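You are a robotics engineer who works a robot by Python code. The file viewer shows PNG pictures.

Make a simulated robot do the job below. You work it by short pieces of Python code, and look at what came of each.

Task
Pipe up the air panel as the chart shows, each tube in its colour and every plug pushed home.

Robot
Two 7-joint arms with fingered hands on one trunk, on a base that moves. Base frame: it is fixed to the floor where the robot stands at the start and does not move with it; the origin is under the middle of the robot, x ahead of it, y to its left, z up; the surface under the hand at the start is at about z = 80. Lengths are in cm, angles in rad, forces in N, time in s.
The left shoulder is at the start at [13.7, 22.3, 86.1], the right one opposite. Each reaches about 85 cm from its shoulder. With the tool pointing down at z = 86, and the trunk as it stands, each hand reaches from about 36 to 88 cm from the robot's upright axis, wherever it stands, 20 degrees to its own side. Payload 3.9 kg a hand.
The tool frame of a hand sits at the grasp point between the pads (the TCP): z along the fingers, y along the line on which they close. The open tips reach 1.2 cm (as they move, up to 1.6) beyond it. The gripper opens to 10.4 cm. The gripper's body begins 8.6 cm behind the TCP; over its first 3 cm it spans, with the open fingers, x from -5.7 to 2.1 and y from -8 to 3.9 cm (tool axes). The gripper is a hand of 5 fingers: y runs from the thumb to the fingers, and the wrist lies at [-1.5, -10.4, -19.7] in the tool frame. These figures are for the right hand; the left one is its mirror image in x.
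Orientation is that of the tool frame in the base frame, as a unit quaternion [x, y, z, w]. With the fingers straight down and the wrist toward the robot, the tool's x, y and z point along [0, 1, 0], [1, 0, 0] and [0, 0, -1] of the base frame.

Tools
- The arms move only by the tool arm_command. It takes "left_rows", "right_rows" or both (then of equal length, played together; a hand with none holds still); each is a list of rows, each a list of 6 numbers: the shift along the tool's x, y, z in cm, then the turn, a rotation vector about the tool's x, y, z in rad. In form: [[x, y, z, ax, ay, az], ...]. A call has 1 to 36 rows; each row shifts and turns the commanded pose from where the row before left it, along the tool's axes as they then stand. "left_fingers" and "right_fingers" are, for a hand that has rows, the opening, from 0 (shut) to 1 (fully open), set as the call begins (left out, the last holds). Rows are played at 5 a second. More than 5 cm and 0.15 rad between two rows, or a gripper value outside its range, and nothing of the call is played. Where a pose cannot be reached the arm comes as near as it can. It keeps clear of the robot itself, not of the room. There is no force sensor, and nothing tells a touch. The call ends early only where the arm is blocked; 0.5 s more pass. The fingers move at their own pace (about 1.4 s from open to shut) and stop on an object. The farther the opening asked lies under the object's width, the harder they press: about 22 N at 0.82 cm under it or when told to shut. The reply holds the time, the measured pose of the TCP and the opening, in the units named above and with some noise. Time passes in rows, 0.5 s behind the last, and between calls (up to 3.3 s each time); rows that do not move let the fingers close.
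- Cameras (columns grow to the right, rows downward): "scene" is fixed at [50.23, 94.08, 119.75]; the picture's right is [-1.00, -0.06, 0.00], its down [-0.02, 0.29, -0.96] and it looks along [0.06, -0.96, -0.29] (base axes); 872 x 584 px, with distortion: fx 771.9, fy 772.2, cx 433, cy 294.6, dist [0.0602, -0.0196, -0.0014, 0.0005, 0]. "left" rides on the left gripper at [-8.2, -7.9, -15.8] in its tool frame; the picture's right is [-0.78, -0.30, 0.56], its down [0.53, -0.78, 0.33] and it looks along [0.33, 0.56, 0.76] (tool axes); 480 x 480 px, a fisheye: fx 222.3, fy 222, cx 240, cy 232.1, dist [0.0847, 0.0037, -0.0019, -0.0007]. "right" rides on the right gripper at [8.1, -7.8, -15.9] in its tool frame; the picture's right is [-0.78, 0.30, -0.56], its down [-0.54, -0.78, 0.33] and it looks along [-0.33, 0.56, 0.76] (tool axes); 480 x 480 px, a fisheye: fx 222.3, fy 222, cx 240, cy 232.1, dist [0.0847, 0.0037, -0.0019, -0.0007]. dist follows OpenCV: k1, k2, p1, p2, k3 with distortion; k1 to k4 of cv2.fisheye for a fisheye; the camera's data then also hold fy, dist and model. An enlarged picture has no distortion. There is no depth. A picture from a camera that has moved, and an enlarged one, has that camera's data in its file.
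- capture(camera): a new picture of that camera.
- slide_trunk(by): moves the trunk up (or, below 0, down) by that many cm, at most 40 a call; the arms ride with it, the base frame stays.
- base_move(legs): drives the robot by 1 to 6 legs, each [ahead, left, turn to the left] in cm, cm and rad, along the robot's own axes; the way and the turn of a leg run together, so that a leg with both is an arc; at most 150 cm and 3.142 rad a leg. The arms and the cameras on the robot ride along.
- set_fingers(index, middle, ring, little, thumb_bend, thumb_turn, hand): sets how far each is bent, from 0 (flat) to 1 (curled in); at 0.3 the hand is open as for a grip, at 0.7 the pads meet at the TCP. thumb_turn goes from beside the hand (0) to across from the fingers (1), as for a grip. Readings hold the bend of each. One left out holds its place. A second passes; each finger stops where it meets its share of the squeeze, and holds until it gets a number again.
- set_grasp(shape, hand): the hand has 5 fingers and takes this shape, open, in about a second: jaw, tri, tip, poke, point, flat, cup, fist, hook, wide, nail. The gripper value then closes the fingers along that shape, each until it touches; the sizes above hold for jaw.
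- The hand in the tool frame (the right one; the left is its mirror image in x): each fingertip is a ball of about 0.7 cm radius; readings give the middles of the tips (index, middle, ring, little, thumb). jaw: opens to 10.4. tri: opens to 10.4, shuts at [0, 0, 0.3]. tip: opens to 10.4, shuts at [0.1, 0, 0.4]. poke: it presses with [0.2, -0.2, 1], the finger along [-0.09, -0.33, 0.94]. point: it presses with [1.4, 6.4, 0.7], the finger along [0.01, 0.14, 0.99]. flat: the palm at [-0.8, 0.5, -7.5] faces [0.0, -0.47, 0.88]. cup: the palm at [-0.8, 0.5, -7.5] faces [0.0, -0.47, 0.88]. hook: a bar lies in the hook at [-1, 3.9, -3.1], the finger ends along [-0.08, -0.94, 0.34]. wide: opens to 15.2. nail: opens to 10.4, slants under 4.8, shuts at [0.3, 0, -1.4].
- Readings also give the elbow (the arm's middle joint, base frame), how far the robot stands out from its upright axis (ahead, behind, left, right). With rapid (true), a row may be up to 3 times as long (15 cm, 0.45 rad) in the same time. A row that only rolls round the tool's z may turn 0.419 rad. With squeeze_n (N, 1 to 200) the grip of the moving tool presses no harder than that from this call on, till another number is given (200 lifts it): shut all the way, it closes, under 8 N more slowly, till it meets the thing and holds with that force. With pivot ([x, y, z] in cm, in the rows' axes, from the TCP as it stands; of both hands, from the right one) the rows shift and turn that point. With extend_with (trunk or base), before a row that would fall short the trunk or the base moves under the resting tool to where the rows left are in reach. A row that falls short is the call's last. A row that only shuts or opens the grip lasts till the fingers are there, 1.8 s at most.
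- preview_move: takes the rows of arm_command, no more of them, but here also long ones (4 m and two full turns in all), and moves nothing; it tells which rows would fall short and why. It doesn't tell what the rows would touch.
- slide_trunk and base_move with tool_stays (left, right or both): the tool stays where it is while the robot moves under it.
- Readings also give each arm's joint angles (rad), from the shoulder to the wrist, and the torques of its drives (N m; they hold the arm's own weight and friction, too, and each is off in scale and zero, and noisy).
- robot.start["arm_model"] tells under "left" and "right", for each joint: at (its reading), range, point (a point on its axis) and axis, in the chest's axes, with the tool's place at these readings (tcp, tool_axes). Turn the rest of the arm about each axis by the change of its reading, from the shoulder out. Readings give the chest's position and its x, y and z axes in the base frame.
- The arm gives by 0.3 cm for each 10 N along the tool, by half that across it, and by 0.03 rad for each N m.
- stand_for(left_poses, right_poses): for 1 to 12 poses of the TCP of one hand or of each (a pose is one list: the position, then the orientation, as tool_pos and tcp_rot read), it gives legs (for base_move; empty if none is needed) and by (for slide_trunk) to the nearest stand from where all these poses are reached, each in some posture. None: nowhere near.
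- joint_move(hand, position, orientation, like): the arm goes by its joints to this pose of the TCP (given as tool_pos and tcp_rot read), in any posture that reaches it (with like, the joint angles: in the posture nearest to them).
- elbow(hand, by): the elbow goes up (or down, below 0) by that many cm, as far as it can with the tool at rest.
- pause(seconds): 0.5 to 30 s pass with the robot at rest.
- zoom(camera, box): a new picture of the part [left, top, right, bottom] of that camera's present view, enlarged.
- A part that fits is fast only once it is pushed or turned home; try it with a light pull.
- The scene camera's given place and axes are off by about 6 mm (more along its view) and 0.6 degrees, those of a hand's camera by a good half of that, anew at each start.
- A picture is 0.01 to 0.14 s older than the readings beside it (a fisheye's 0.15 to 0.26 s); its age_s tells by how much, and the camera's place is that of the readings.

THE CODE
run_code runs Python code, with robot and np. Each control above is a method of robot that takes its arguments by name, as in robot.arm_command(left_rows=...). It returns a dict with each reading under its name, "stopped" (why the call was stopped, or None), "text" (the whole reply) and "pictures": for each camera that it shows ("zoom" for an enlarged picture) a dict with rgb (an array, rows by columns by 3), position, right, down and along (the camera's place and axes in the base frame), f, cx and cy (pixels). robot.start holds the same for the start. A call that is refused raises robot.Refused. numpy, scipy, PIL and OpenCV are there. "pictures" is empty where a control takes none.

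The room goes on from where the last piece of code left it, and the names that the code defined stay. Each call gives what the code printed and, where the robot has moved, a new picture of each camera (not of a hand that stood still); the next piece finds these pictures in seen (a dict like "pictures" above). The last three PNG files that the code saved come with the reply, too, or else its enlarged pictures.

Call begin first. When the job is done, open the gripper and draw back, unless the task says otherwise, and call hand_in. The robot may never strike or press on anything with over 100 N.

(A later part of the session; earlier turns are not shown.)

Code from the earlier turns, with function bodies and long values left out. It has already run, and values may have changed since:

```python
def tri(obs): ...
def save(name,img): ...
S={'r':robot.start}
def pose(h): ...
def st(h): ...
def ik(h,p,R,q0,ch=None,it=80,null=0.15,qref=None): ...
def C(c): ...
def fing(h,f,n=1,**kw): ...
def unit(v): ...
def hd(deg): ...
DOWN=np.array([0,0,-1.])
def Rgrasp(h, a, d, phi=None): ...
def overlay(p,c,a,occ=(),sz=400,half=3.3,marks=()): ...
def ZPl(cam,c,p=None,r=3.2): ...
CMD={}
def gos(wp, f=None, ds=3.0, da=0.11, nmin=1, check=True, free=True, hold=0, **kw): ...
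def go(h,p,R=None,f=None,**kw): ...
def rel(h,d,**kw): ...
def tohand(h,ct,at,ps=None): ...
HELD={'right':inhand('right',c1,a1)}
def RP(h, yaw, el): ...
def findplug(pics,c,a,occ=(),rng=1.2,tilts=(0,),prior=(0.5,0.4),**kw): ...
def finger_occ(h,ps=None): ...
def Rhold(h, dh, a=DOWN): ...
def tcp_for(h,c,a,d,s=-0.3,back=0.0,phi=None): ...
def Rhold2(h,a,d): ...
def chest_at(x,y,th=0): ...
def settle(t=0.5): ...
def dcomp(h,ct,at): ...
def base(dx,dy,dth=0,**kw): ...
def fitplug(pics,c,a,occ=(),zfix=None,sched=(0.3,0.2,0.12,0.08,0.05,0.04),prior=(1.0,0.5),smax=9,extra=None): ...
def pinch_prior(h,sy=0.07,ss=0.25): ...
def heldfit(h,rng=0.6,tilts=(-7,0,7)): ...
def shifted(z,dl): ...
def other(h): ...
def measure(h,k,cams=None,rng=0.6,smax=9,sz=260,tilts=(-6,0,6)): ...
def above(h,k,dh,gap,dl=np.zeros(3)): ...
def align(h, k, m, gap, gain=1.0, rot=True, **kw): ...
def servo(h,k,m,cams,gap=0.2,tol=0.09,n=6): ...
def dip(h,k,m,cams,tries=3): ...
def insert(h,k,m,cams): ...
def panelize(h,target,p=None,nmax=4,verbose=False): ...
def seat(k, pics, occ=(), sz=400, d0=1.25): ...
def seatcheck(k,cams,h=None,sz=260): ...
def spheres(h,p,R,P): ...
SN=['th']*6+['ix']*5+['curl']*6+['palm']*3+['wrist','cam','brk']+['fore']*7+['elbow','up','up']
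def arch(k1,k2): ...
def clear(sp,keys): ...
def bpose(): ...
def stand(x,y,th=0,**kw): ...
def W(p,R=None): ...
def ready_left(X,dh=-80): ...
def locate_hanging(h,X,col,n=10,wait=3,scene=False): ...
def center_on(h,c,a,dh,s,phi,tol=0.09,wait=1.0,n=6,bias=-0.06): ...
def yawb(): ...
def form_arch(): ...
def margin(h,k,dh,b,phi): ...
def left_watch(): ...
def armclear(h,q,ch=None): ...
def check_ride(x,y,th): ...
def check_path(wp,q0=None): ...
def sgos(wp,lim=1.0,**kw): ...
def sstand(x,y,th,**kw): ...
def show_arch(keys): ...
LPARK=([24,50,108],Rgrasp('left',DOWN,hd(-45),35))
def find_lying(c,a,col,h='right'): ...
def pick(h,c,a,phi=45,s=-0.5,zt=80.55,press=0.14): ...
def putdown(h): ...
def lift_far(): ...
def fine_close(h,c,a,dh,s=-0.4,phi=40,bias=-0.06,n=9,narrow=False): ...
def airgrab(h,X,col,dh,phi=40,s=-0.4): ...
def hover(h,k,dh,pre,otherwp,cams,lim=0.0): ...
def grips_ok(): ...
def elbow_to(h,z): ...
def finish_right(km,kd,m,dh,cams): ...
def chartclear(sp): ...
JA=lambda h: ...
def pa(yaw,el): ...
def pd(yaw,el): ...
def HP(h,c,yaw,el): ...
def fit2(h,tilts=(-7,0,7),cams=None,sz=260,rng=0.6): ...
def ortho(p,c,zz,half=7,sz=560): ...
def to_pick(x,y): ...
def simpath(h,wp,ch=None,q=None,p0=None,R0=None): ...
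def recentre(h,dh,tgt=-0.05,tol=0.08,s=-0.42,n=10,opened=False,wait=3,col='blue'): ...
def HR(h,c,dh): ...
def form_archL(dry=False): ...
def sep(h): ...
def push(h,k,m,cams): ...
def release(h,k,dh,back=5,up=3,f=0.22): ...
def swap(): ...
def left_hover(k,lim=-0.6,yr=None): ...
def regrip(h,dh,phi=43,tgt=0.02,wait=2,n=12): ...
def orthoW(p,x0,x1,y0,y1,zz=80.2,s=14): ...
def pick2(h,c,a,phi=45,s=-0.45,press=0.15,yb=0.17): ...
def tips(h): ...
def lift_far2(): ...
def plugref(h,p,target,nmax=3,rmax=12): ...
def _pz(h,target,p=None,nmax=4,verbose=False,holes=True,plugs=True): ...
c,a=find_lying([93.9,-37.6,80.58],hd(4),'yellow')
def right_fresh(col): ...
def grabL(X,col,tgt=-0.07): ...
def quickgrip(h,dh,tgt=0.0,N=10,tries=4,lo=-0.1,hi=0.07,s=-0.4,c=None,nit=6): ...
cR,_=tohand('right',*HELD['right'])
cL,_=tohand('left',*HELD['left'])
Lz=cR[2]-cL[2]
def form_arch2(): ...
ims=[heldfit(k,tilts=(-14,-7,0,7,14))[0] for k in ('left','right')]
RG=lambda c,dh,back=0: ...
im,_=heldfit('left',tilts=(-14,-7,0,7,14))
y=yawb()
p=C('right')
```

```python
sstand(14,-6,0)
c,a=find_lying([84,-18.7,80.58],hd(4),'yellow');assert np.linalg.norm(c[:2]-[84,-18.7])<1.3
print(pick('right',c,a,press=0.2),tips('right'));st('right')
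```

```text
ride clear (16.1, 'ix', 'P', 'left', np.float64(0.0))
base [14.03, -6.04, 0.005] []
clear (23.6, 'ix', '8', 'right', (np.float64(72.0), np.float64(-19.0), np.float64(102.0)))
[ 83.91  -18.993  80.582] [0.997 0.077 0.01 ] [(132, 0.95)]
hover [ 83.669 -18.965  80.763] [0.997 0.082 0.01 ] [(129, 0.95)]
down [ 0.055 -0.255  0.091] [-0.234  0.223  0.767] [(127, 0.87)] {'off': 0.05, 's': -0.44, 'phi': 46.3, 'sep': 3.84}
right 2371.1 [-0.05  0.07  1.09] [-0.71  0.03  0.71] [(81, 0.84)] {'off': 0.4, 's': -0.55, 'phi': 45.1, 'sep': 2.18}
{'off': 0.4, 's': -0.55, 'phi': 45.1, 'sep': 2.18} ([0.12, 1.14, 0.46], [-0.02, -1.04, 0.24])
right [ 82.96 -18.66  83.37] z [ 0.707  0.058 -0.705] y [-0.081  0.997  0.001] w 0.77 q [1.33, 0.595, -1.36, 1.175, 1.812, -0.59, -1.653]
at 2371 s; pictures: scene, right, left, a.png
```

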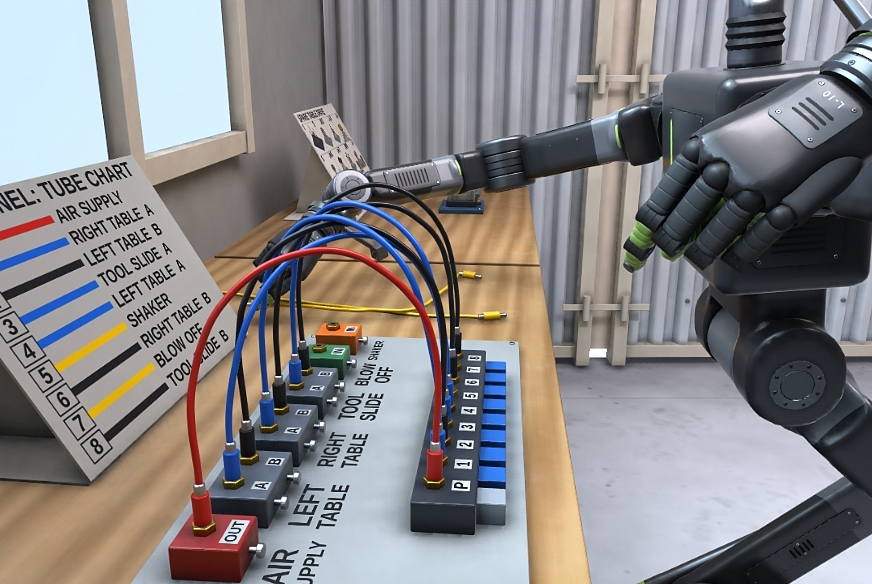

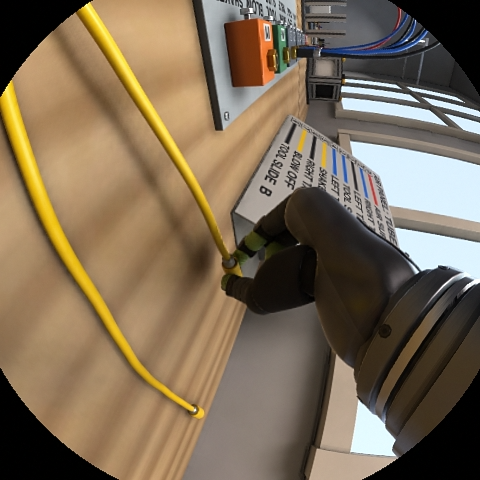

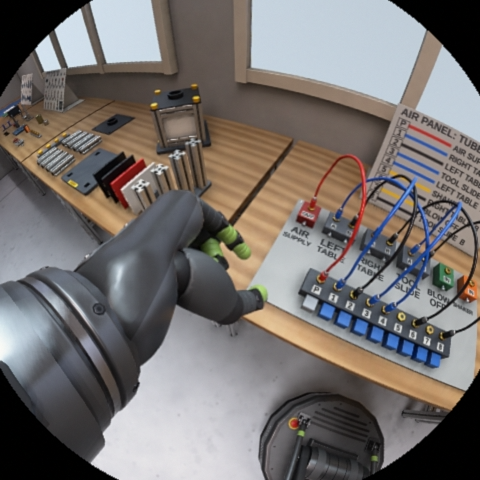

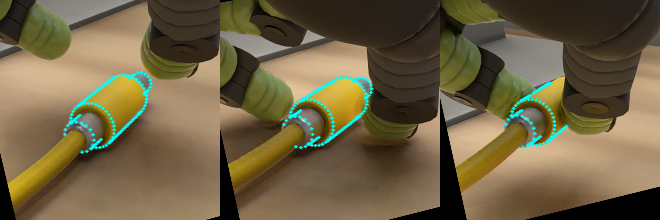

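```python
h='right'
gos({h:[HP(h,[84.5,-24,85],-5,0),HP(h,[85,-29.3,83.2],-10,0)]},ds=1.2,hold=1);settle();im,z=heldfit(h)
cc,aa=tohand(h,*HELD[h]);print(cc,aa)
z=ZPl(h,[85,-29.3,80.2],r=7);im=orthoW(z,78,94,-34,-24,80.15,s=40);save('a.png',im)
f=im.astype(float);yel=(f[...,0]>1.9*f[...,2]+15)&(f[...,1]>1.6*f[...,2]+10)
for x in (79,80,81,82,83,84,85,86,87,88):
    col=yel[:,int((x-78)*40)];idx=np.where(col)[0]
    if len(idx): print(x,[(round(-24-g.mean()/40,2),round(len(g)/40,2)) for g in np.split(idx,np.where(np.diff(idx)>2)[0]+1) if len(g)>8])
```

```text
right 2374.6 [-0.05  0.1   0.74] [-0.72  0.    0.69] [(86, 0.91)] {'off': 0.16, 's': -0.3, 'phi': 46.4, 'sep': 2.18}
[ 84.74  -29.265  83.543] [ 0.979 -0.204  0.023]
79 [(np.float64(-27.79), 0.9)]
80 [(np.float64(-28.18), 0.97)]
81 [(np.float64(-24.69), 0.5), (np.float64(-28.48), 0.93)]
82 [(np.float64(-24.58), 1.18), (np.float64(-28.72), 0.88)]
83 [(np.float64(-24.69), 1.4), (np.float64(-28.96), 0.9)]
84 [(np.float64(-24.86), 1.55), (np.float64(-29.21), 0.8)]
85 [(np.float64(-25.1), 1.52), (np.float64(-29.35), 0.72)]
86 [(np.float64(-25.35), 1.52), (np.float64(-29.51), 0.8)]
87 [(np.float64(-25.56), 1.5), (np.float64(-29.69), 0.85)]
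88 [(np.float64(-25.79), 1.45), (np.float64(-29.86), 0.85)]
at 2375 s; pictures: scene, right, a.png
```

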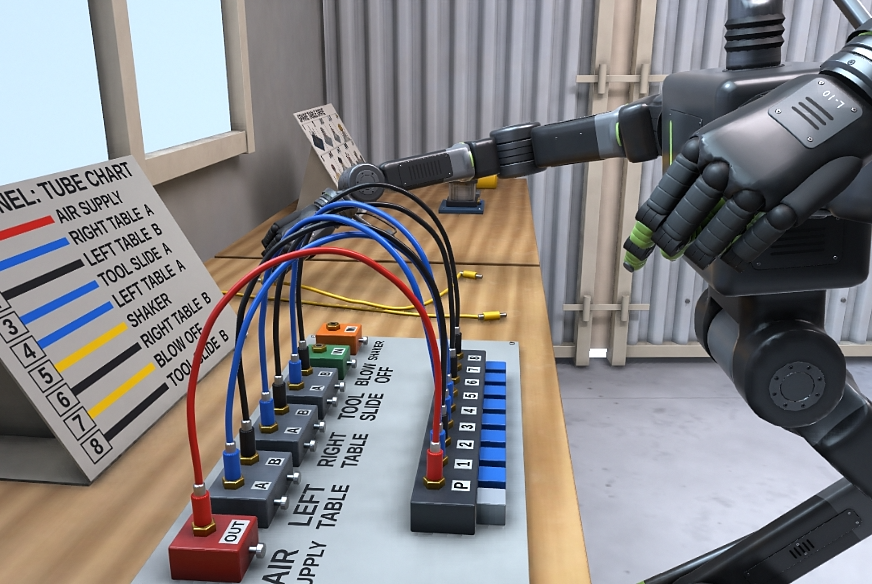

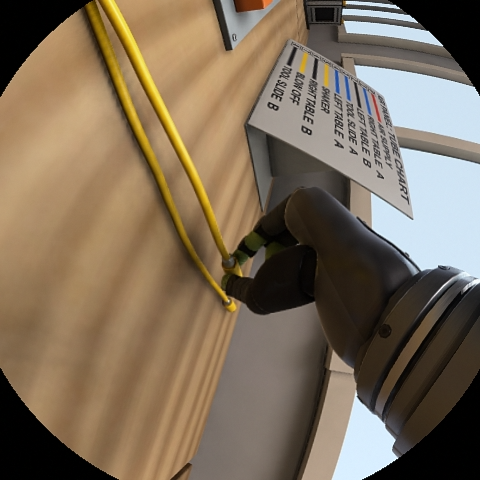

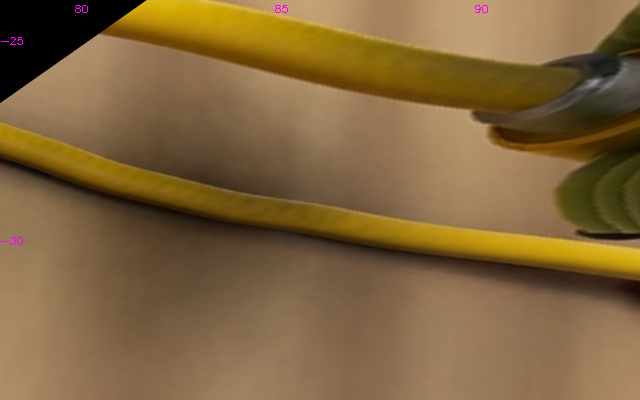

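```python
rel(h,[0,-0.03,-2.3],ds=0.5,hold=2,free=False);fing(h,0,2,squeeze_n=4);settle();ims=[heldfit(h)[0]];print(tohand(h,*HELD[h])[0],pose(h)[0]-CMD[h]['p'])
for i in range(4):
    rel(h,[0,0,-0.17],ds=0.17,hold=2,free=False);settle(0.7);ims.append(heldfit(h)[0]);d=dcomp(h,*HELD[h]);print(tohand(h,*HELD[h])[0],pose(h)[0]-CMD[h]['p'],tips(h))
    if d['off']<-0.02: break
save('a.png',np.hstack(ims))
```

```text
right 2377.5 [ 0.05 -0.03  0.75] [-0.71  0.03  0.7 ] [(88, 0.77)] {'off': 0.23, 's': -0.24, 'phi': 45.4, 'sep': 2.37}
[ 84.7   -29.315  81.054] [ 0.034  0.073 -0.039]
right 2379.0 [-0.01  0.05  0.33] [-0.73 -0.01  0.69] [(90, 0.88)] {'off': -0.1, 's': 0.02, 'phi': 46.6, 'sep': 2.37}
[ 84.446 -29.345  81.059] [ 0.014 -0.087 -0.199] ([0.12, 1.14, 0.46], [-0.01, -1.23, 0.34])
at 2379 s; pictures: scene, right, a.png
```

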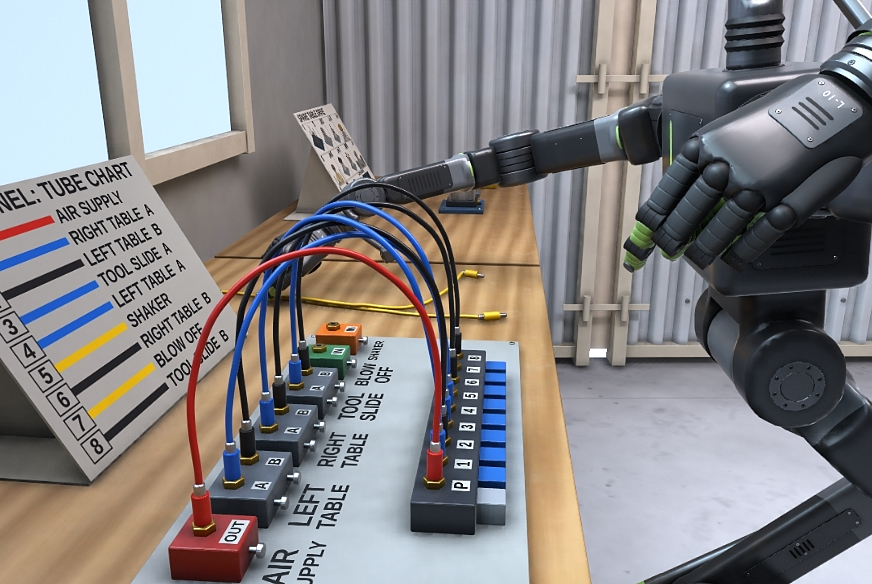

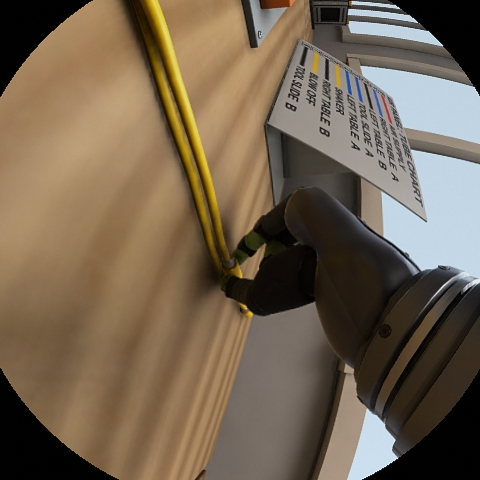

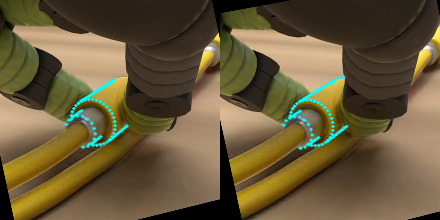

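```python
fing(h,0,1,squeeze_n=8);rel(h,[0,0,2.5],ds=0.5,hold=1,free=False);settle(0.8);ims=[heldfit(h)[0]]
fing(h,0,2,squeeze_n=200);settle(0.6);ims.append(heldfit(h)[0]);settle(0.5);ims.append(heldfit(h)[0]);print(tips(h));save('a.png',np.hstack(ims))
```

```text
right 2381.8 [-0.09 -0.05  0.62] [-0.73  0.02  0.68] [(84, 0.96)] {'off': 0.05, 's': -0.24, 'phi': 47.3, 'sep': 2.37}
right 2383.3 [-0.13  0.03  0.76] [-0.73  0.04  0.68] [(81, 0.9)] {'off': 0.13, 's': -0.37, 'phi': 47.2, 'sep': 2.25}
right 2383.8 [-0.16  0.03  0.79] [-0.74  0.03  0.67] [(82, 0.89)] {'off': 0.13, 's': -0.41, 'phi': 47.6, 'sep': 2.25}
([0.06, 1.15, 0.45], [0.04, -1.1, 0.29])
at 2384 s; pictures: scene, right, a.png
```

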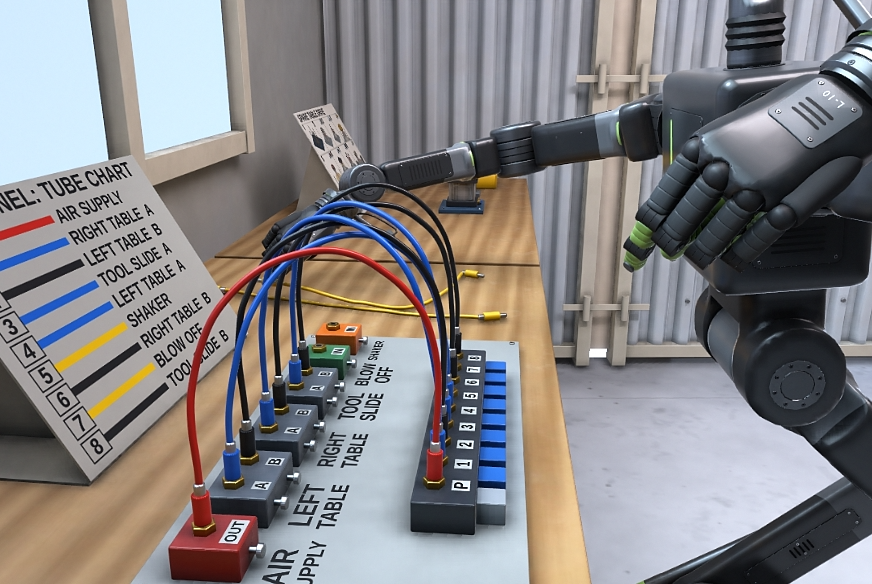

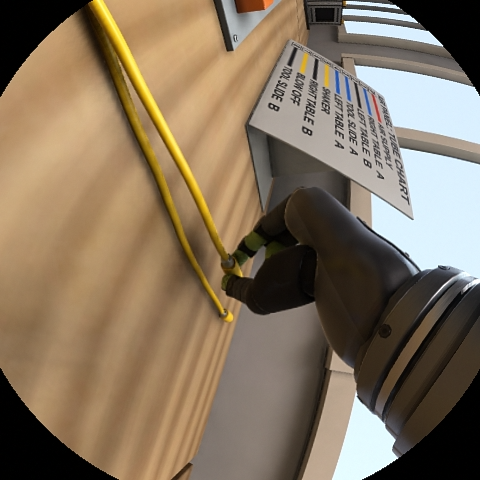

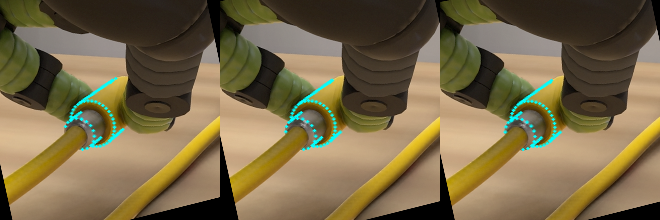

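```python
rel(h,[0,0,-2.35],ds=0.5,hold=2,free=False);fing(h,0,2,squeeze_n=4);settle(0.6);ims=[heldfit(h)[0]];print(tohand(h,*HELD[h])[0],pose(h)[0]-CMD[h]['p'])
for i in range(5):
    d=dcomp(h,*HELD[h])
    if d['off']<-0.14: break
    rel(h,[0,0,-0.12],ds=0.12,hold=2,free=False);settle(0.7);ims.append(heldfit(h)[0]);print(tohand(h,*HELD[h])[0],pose(h)[0]-CMD[h]['p'])
fing(h,0,1,squeeze_n=8);rel(h,[0,0,2.5],ds=0.5,hold=1,free=False);settle(0.8);ims=ims[-2:]+[heldfit(h)[0]]
fing(h,0,2,squeeze_n=200);settle(0.6);ims.append(heldfit(h)[0]);print(tips(h));save('a.png',np.hstack(ims))
```

```text
right 2386.7 [0.06 0.02 0.89] [-0.67  0.08  0.74] [(94, 0.83)] {'off': 0.33, 's': -0.34, 'phi': 42.3, 'sep': 2.6}
[ 84.633 -29.16   80.865] [-0.126  0.193 -0.099]
right 2388.2 [0.09 0.05 0.71] [-0.73  0.    0.69] [(89, 0.87)] {'off': 0.24, 's': -0.18, 'phi': 46.6, 'sep': 2.6}
[ 84.542 -29.283  80.812] [-0.086  0.013 -0.139]
right 2389.8 [0.1  0.02 0.67] [-0.72  0.01  0.69] [(90, 0.88)] {'off': 0.22, 's': -0.13, 'phi': 46.4, 'sep': 2.6}
[ 84.491 -29.302  80.833] [-0.086  0.013 -0.019]
right 2391.7 [-0.    0.11  0.6 ] [-0.67  0.09  0.73] [(85, 0.88)] {'off': 0.09, 's': -0.19, 'phi': 42.6, 'sep': 2.41}
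[ 84.601 -29.175  80.824] [-0.026  0.053 -0.029]
right 2393.2 [0.11 0.14 0.54] [-0.67 -0.    0.74] [(94, 0.8)] {'off': 0.12, 's': -0.05, 'phi': 42.3, 'sep': 2.41}
[ 84.525 -29.15   80.871] [0.014 0.023 0.171]
right 2394.8 [0.17 0.11 0.63] [-0.7   0.07  0.71] [(84, 0.83)] {'off': 0.23, 's': -0.08, 'phi': 44.7, 'sep': 2.41}
[ 84.541 -29.179  80.727] [0.014 0.033 0.251]
right 2397.6 [-0.08 -0.05  0.66] [-0.74  0.03  0.67] [(86, 0.88)] {'off': 0.09, 's': -0.25, 'phi': 47.6, 'sep': 2.37}
right 2399.0 [-0.09  0.02  0.78] [-0.73  0.03  0.68] [(84, 0.86)] {'off': 0.17, 's': -0.35, 'phi': 47.2, 'sep': 2.2}
([0.06, 1.13, 0.43], [-0.08, -1.07, 0.32])
at 2399 s; pictures: scene, right, a.png
```

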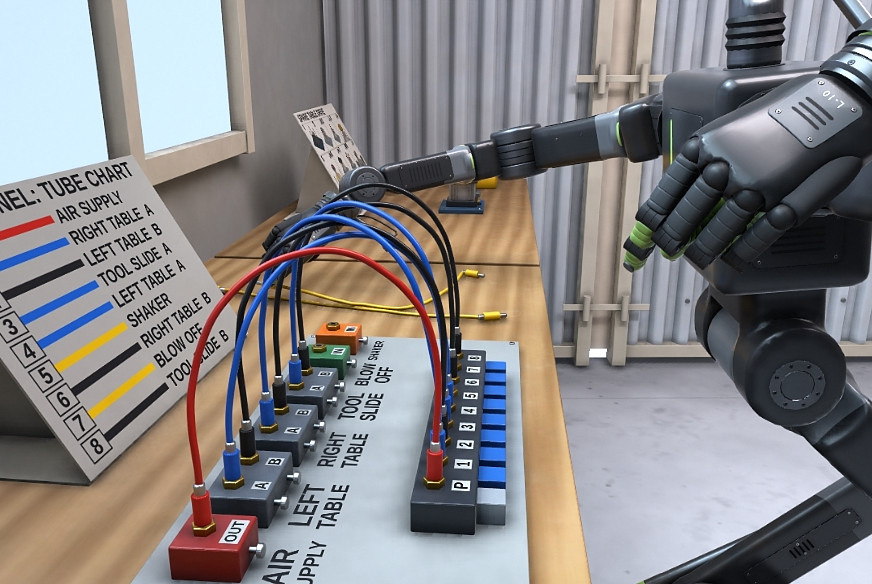

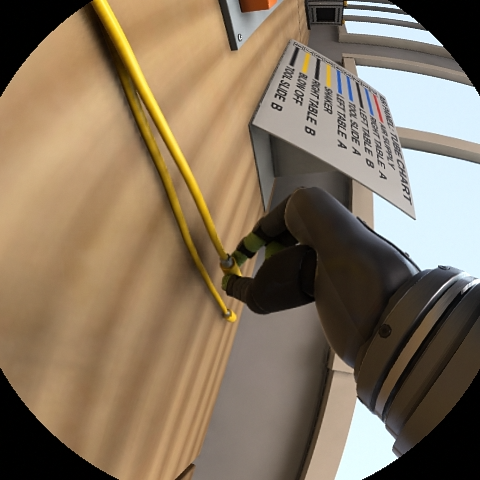

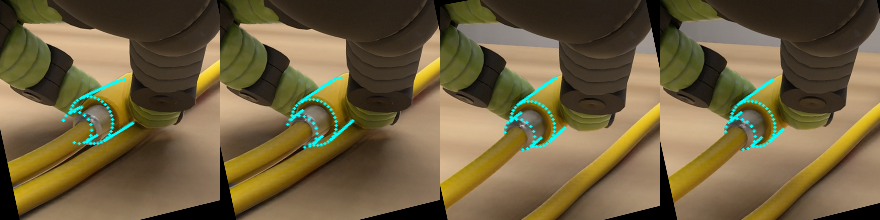

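```python
def lift_quick(first):
    h='right'
    gos({h:first},ds=1.8,da=0.09)
    stand(9,-36,0,tool_stays=h);assert abs(bpose()[1]+36)<1.5
    X=W([52,-8.5,93.2]);p,R=tcp_for('left',X,DOWN,hd(-80),back=12,phi=40)
    sgos({h:[HP(h,W([59,-9,130]),-22,62),HP(h,W([55.3,-9.7,137]),-30,70)],'left':[(W([38,40,108]),None),(W([45,20,104]),R)]},f={'left':0.3},ds=1.8,da=0.09)
    sgos({h:[HP(h,W([54,-10,143.3]),-30,70)],'left':[(p+[0,0,1],R)]},ds=1.6,hold=1);st(h);return X
def grabL2(X,col,tgt=-0.02):
    h='left';c,a,z=locate_hanging(h,np.array(X,float),col,wait=1.5,n=6);assert np.linalg.norm(c-X)<5
    p,R=tcp_for(h,c,DOWN,hd(-80),s=-0.4,phi=40,back=2.5);go(h,p,R,ds=2,hold=1);settle();cs=c.copy()
    z=ZPl(h,c);c,a,ql=findplug([z],c,a,finger_occ(h),rng=1.0,prior=(0.4,0.1));print('near',c,ql)
    assert ql[0][0]*ql[0][1]>80 and np.linalg.norm(c-cs)<1.4
    p,R=tcp_for(h,c,DOWN,hd(-80),s=-0.4,phi=40,back=0.0);go(h,p,R,f=0.22,ds=0.8,hold=1);settle(0.6)
    return quickgrip(h,-80,tgt=tgt,N=200,tries=3,lo=-0.13,hi=0.04,c=c,nit=8)
X=lift_quick([HP(h,[82,-32,97],-5,22),HP(h,[75,-38,113],-10,46)]);settle(2);print(sep('right'))
d=grabL2(X,'yellow');print(d,tips('left'));im,_=heldfit('right');save('b.png',im)
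```

```text
base [8.77, -35.85, 0.005] []
clear (7.0, 'ix', '8', 'left', (np.float64(48.0), np.float64(-0.0), np.float64(107.0)))
clear (9.0, 'fore', '8', 'left', (np.float64(59.0), np.float64(-32.0), np.float64(95.0)))
right [ 62.37 -45.33 142.88] z [ 0.788 -0.48   0.386] y [0.509 0.86  0.029] w 0.33 q [1.88, 0.382, -0.909, 1.883, 0.206, -1.391, -0.806]
2.2
2423.6 [ 60.91 -44.76  93.2 ] moving 0.00 [(134, 0.99)]
near [ 60.961 -45.029  93.034] [(128, 0.98)]
   2429.3 {'off': 0.17, 's': -0.48, 'phi': 43.1, 'sep': 3.73} y 0.15 mv 0.70 [(111, 0.92)]
   2431.4 {'off': -0.08, 's': -0.5, 'phi': 43.1, 'sep': 3.73} y 0.55 mv 0.39 [(126, 0.96)]
   2433.1 {'off': -0.05, 's': -0.5, 'phi': 43.2, 'sep': 3.73} y 0.50 mv 0.06 [(126, 0.97)]
   2434.5 {'off': -0.16, 's': -0.31, 'phi': 43.4, 'sep': 3.73} y -0.00 mv 0.01 [(110, 0.96)]
   2436.2 {'off': 0.18, 's': -0.56, 'phi': 43.2, 'sep': 3.73} y 0.29 mv 0.00 [(123, 0.94)]
   2437.8 {'off': -0.03, 's': -0.48, 'phi': 43.3, 'sep': 3.73} y -0.17 mv 0.03 [(99, 0.97)]
left 2439.6 [ 0.28 -0.01  0.73] [0.68 0.01 0.73] [(83, 0.92)] {'off': -0.03, 's': -0.45, 'phi': 42.8, 'sep': 2.4}
left 2440.4 [0.3  0.09 0.73] [0.68 0.02 0.73] [(81, 0.93)] {'off': -0.05, 's': -0.47, 'phi': 42.8, 'sep': 2.2}
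{'off': -0.05, 's': -0.47, 'phi': 42.8, 'sep': 2.2} ([-0.12, 1.17, 0.45], [0.02, -1.03, 0.34])
right 2440.4 [0.08 0.04 1.1 ] [-0.81 -0.03  0.58] [(73, 0.86)] {'off': 0.56, 's': -0.37, 'phi': 54.2, 'sep': 2.05}
at 2441 s; pictures: scene, right, left, a.png, b.png
```

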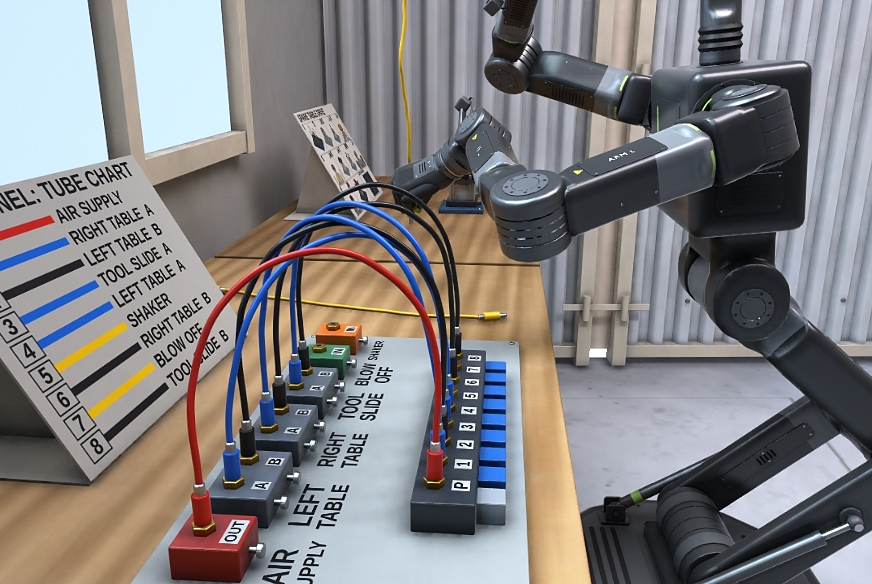

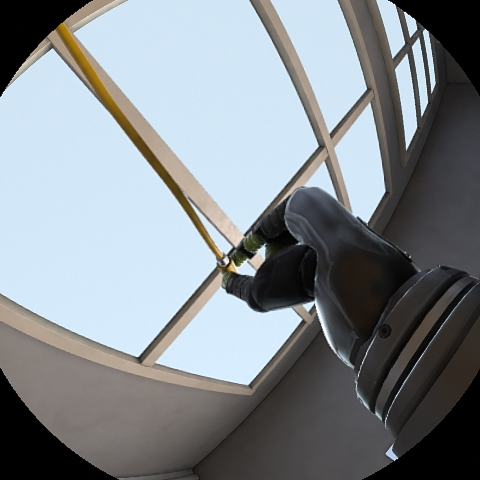

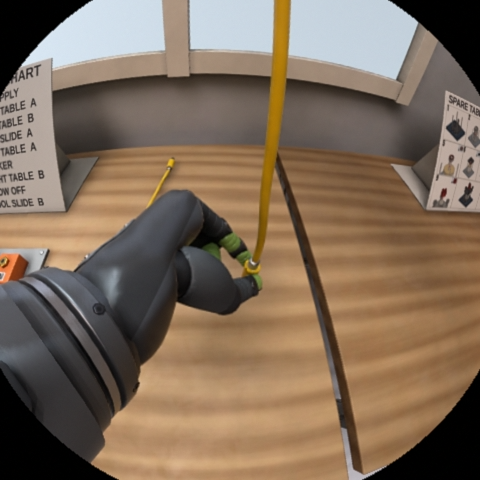

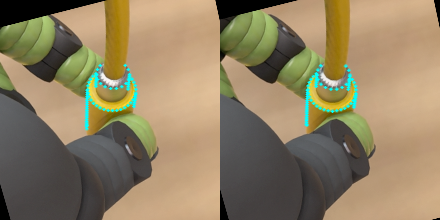

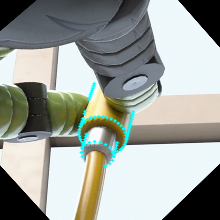

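```python
form_arch2();print(sep('left'),sep('right'));ims=[heldfit(k,tilts=(-14,-7,0,7,14))[0] for k in ('left','right')];save('b.png',np.hstack(ims));print(S['r']['right_elbow'])
```

```text
2.1799999999999997 0.73
left 2450.8 [0.08 0.02 0.46] [ 0.78 -0.26  0.57] [(76, 1.0)] {'off': -0.05, 's': -0.1, 'phi': 54.0, 'sep': 2.18}
right 2450.8 [0.15 0.11 0.92] [-0.71 -0.1   0.7 ] [(29, 0.76)] {'off': 0.43, 's': -0.26, 'phi': 45.7, 'sep': 0.73}
[42.45, -65.62, 99.88]
at 2452 s; pictures: scene, right, left, b.png
```

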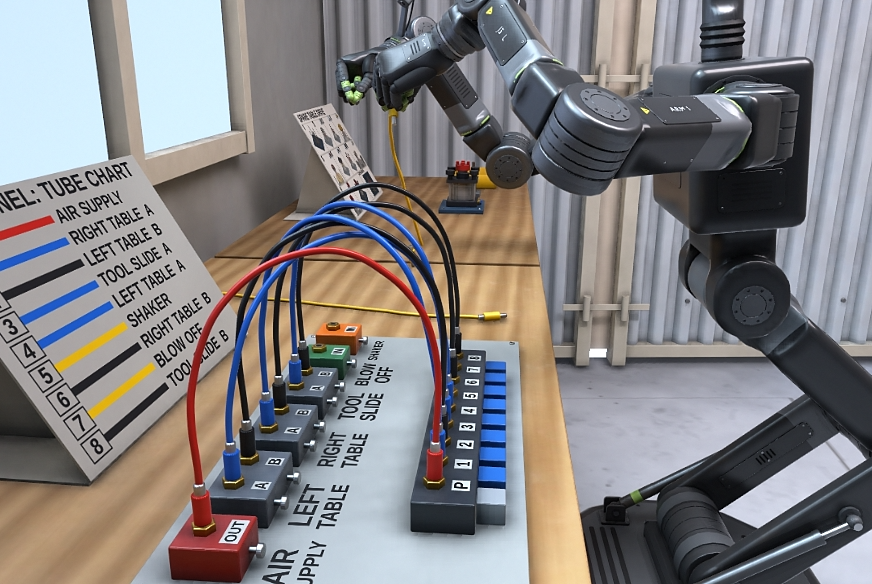

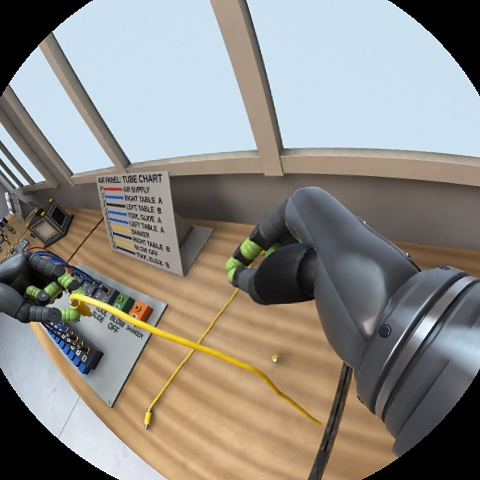

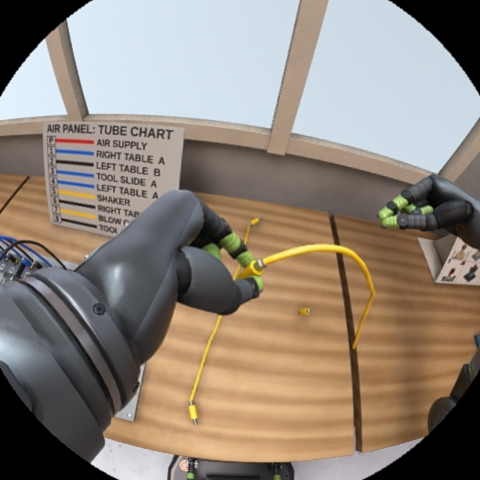

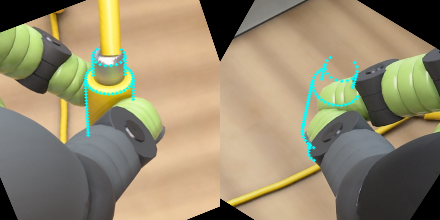

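```python
HELD.pop('right',None)
pl,pr=C('left'),C('right');save('a.png',np.hstack([pl['rgb'],pr['rgb']]))
settle(1.0);pl,pr=C('left'),C('right');save('b.png',np.hstack([pl['rgb'],pr['rgb']]))
z=ZPl('left',[62,-48,86],r=14);save('c.png',z['rgb'])
```

```text
at 2455 s; pictures: scene, a.png, b.png, c.png
```

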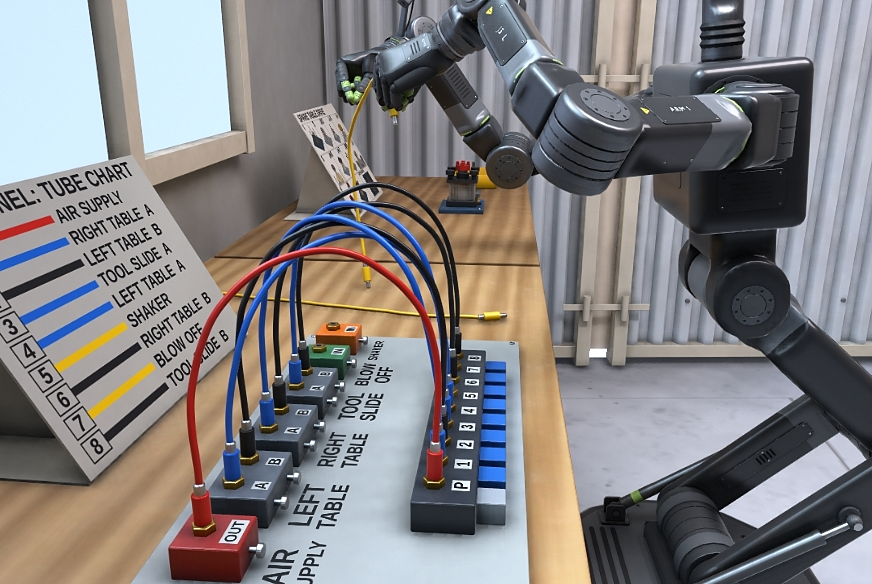

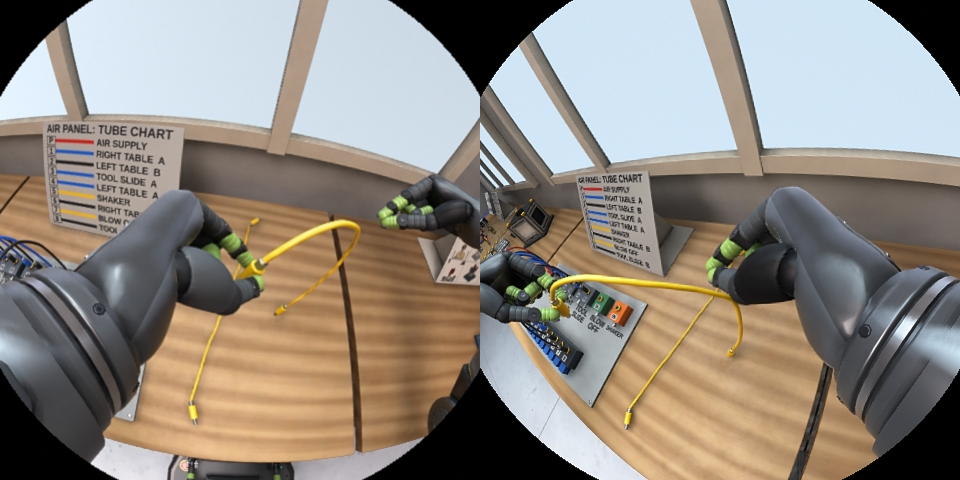

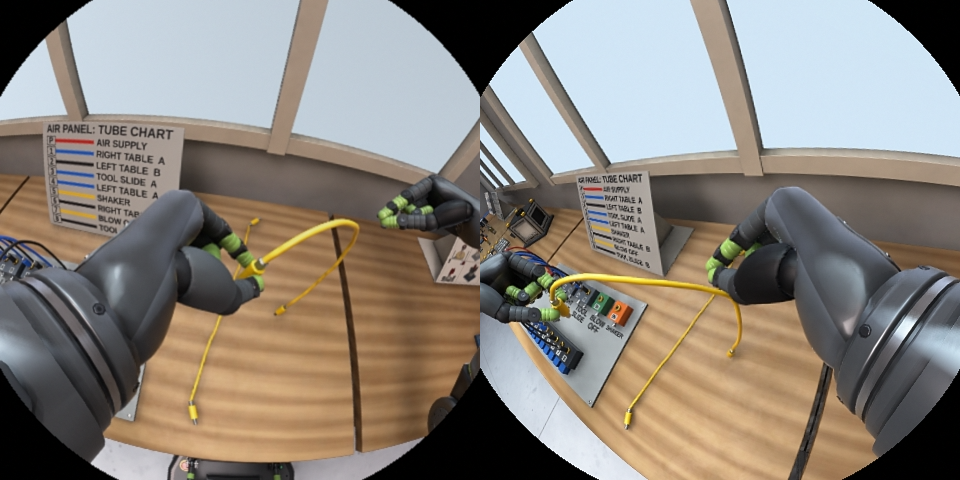

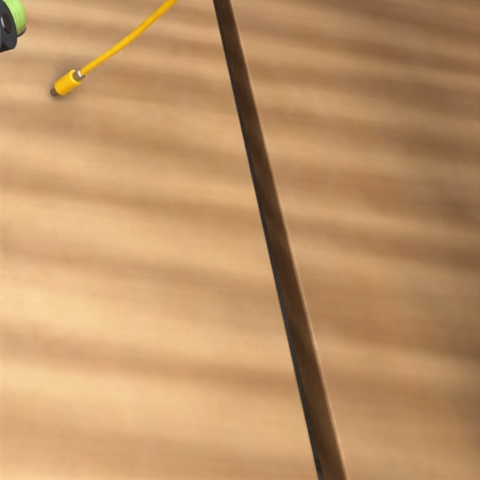

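```python
tp,e=tri([(pl,np.array([276,314.])),(pr,np.array([249,357.]))]);tl,e2=tri([(pl,np.array([286,306.])),(pr,np.array([254,349.]))]);print(tp,e,tl,e2)
a0=unit(tp-tl);c0=tp-2.4*a0
P3=[ZPl(k,c0,r=4) for k in ('left','scene','right')]
c,a,ql=findplug(P3,c0,a0,(),rng=1.0,tilts=(-12,0,12));print(c,a,ql,c+2.6*a)
im,_=heldfit('left',tilts=(-14,-7,0,7,14));save('b.png',im)
save('a.png',np.hstack([overlay(q,c,a,sz=280,half=4)['rgb'] for q in P3]))
```

```text
[ 68.662 -37.475  80.519] [0.171, 0.171] [ 69.959 -38.958  83.539] [0.058, 0.058]
[ 69.327 -38.256  82.38 ] [-0.194  0.411 -0.891] [(136, 0.96), (141, 0.87), (118, 0.98)] [ 68.824 -37.189  80.064]
left 2454.8 [ 0.31 -0.01  0.36] [ 0.92 -0.01  0.4 ] [(84, 0.99)] {'off': -0.2, 's': -0.3, 'phi': 66.4, 'sep': 2.15}
at 2455 s; pictures: b.png, a.png
```

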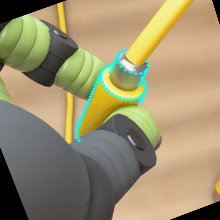

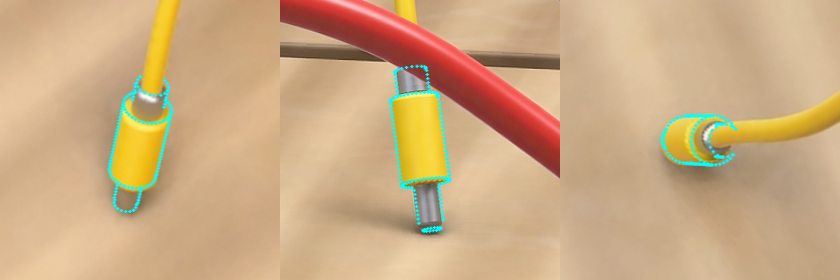

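```python
h='right';fing(h,0.25,1);elbow_to(h,112)
DH=100;PH=38
p,R=tcp_for(h,c,a,hd(DH),s=-0.4,phi=PH);q,err,mg,P=ik(h,p,R,JA(h),null=0.03);sp=spheres(h,p,R,P);print(q.round(2),err,[(SN[i],(sp[i,2]-sp[i,3]).round(1)) for i in np.argsort(sp[:,2]-sp[:,3])[:7]],P[3])
dv=unit(hd(DH)-a*(a@hd(DH)));print(dv)
gos({h:[(p-hd(DH)*14+[0,0,14],None),(p-hd(DH)*8+[0,0,2],R),(p-hd(DH)*2.5+[0,0,0.3],R)]},ds=2.2,da=0.1,hold=1);settle();st(h)
P3=[ZPl(k,c,r=3.5) for k in ('right','left')];occ=finger_occ(h)
c1,a1,ql=findplug(P3[:1],c,a,occ,rng=1.0,tilts=(-8,0,8),prior=(0.3,0.15));print(c1,a1,ql)
save('a.png',np.hstack([overlay(q,c1,a1,occ,sz=280,half=4)['rgb'] for q in P3]))
```

```text
right elbow [38.76, -78.17, 111.64] [1.653, 0.709, -1.157, 1.417, 1.681, -0.876, 0.941]
[ 1.01  0.5  -1.01  1.18  1.86 -0.67  0.37] 0.00023109701266555392 [('curl', np.float64(80.1)), ('curl', np.float64(80.9)), ('curl', np.float64(81.1)), ('curl', np.float64(81.7)), ('palm', np.float64(81.7)), ('ix', np.float64(81.8)), ('th', np.float64(82.0))] [ 36.617 -72.26   93.947]
[-0.099  0.895  0.434]
right [ 70.05 -41.05  83.31] z [-0.216  0.875 -0.434] y [ 0.976  0.175 -0.133] w 2.54 q [1.072, 0.559, -1.112, 1.164, 2.026, -0.653, 0.284]
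[ 69.951 -39.064  81.771] [-0.102  0.376 -0.921] [(8, 0.75)]
at 2464 s; pictures: scene, right, left, a.png
```

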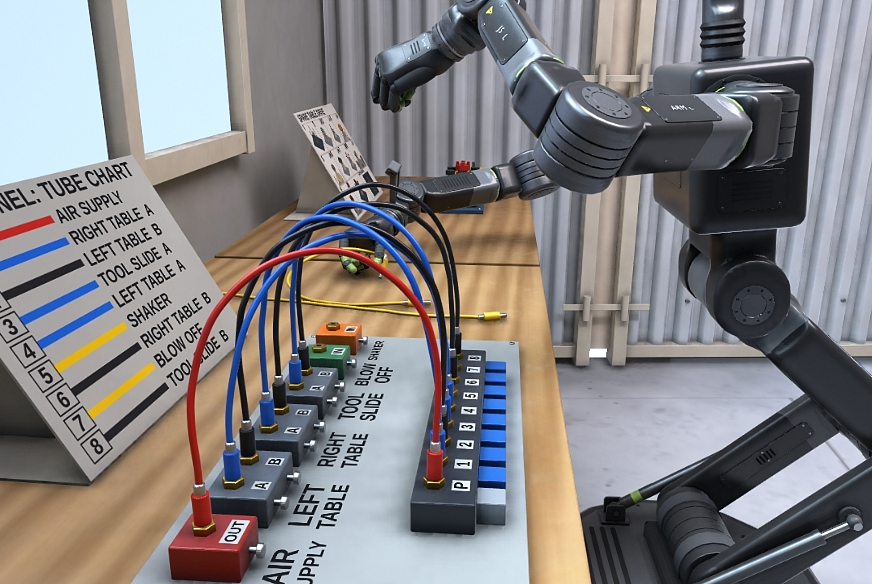

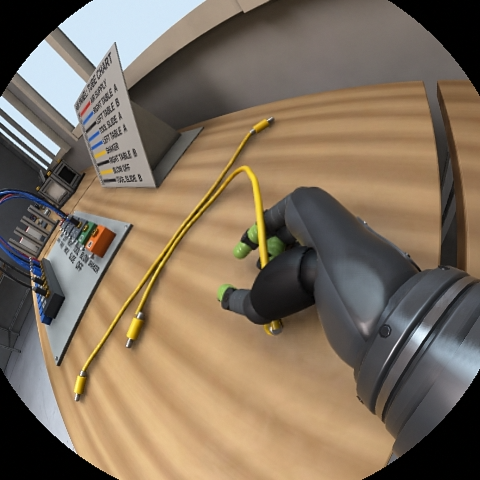

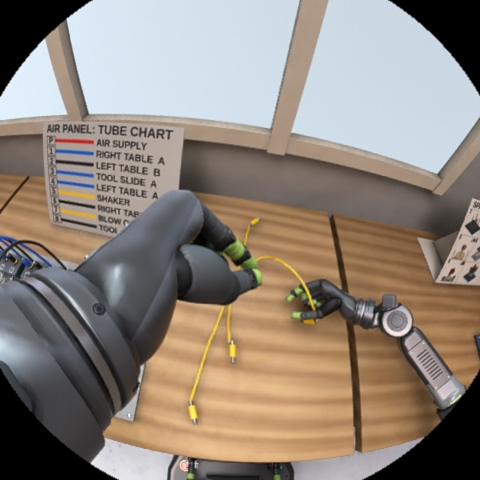

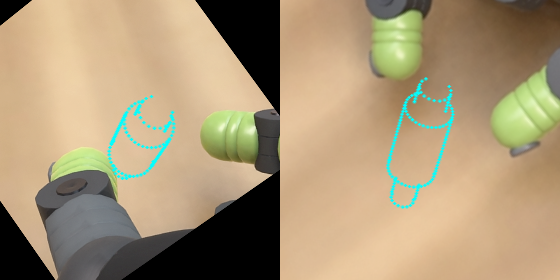

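```python
import inspect
HELD.clear()
```

```text
at 2464 s; pictures: none, as the robot has not moved
```

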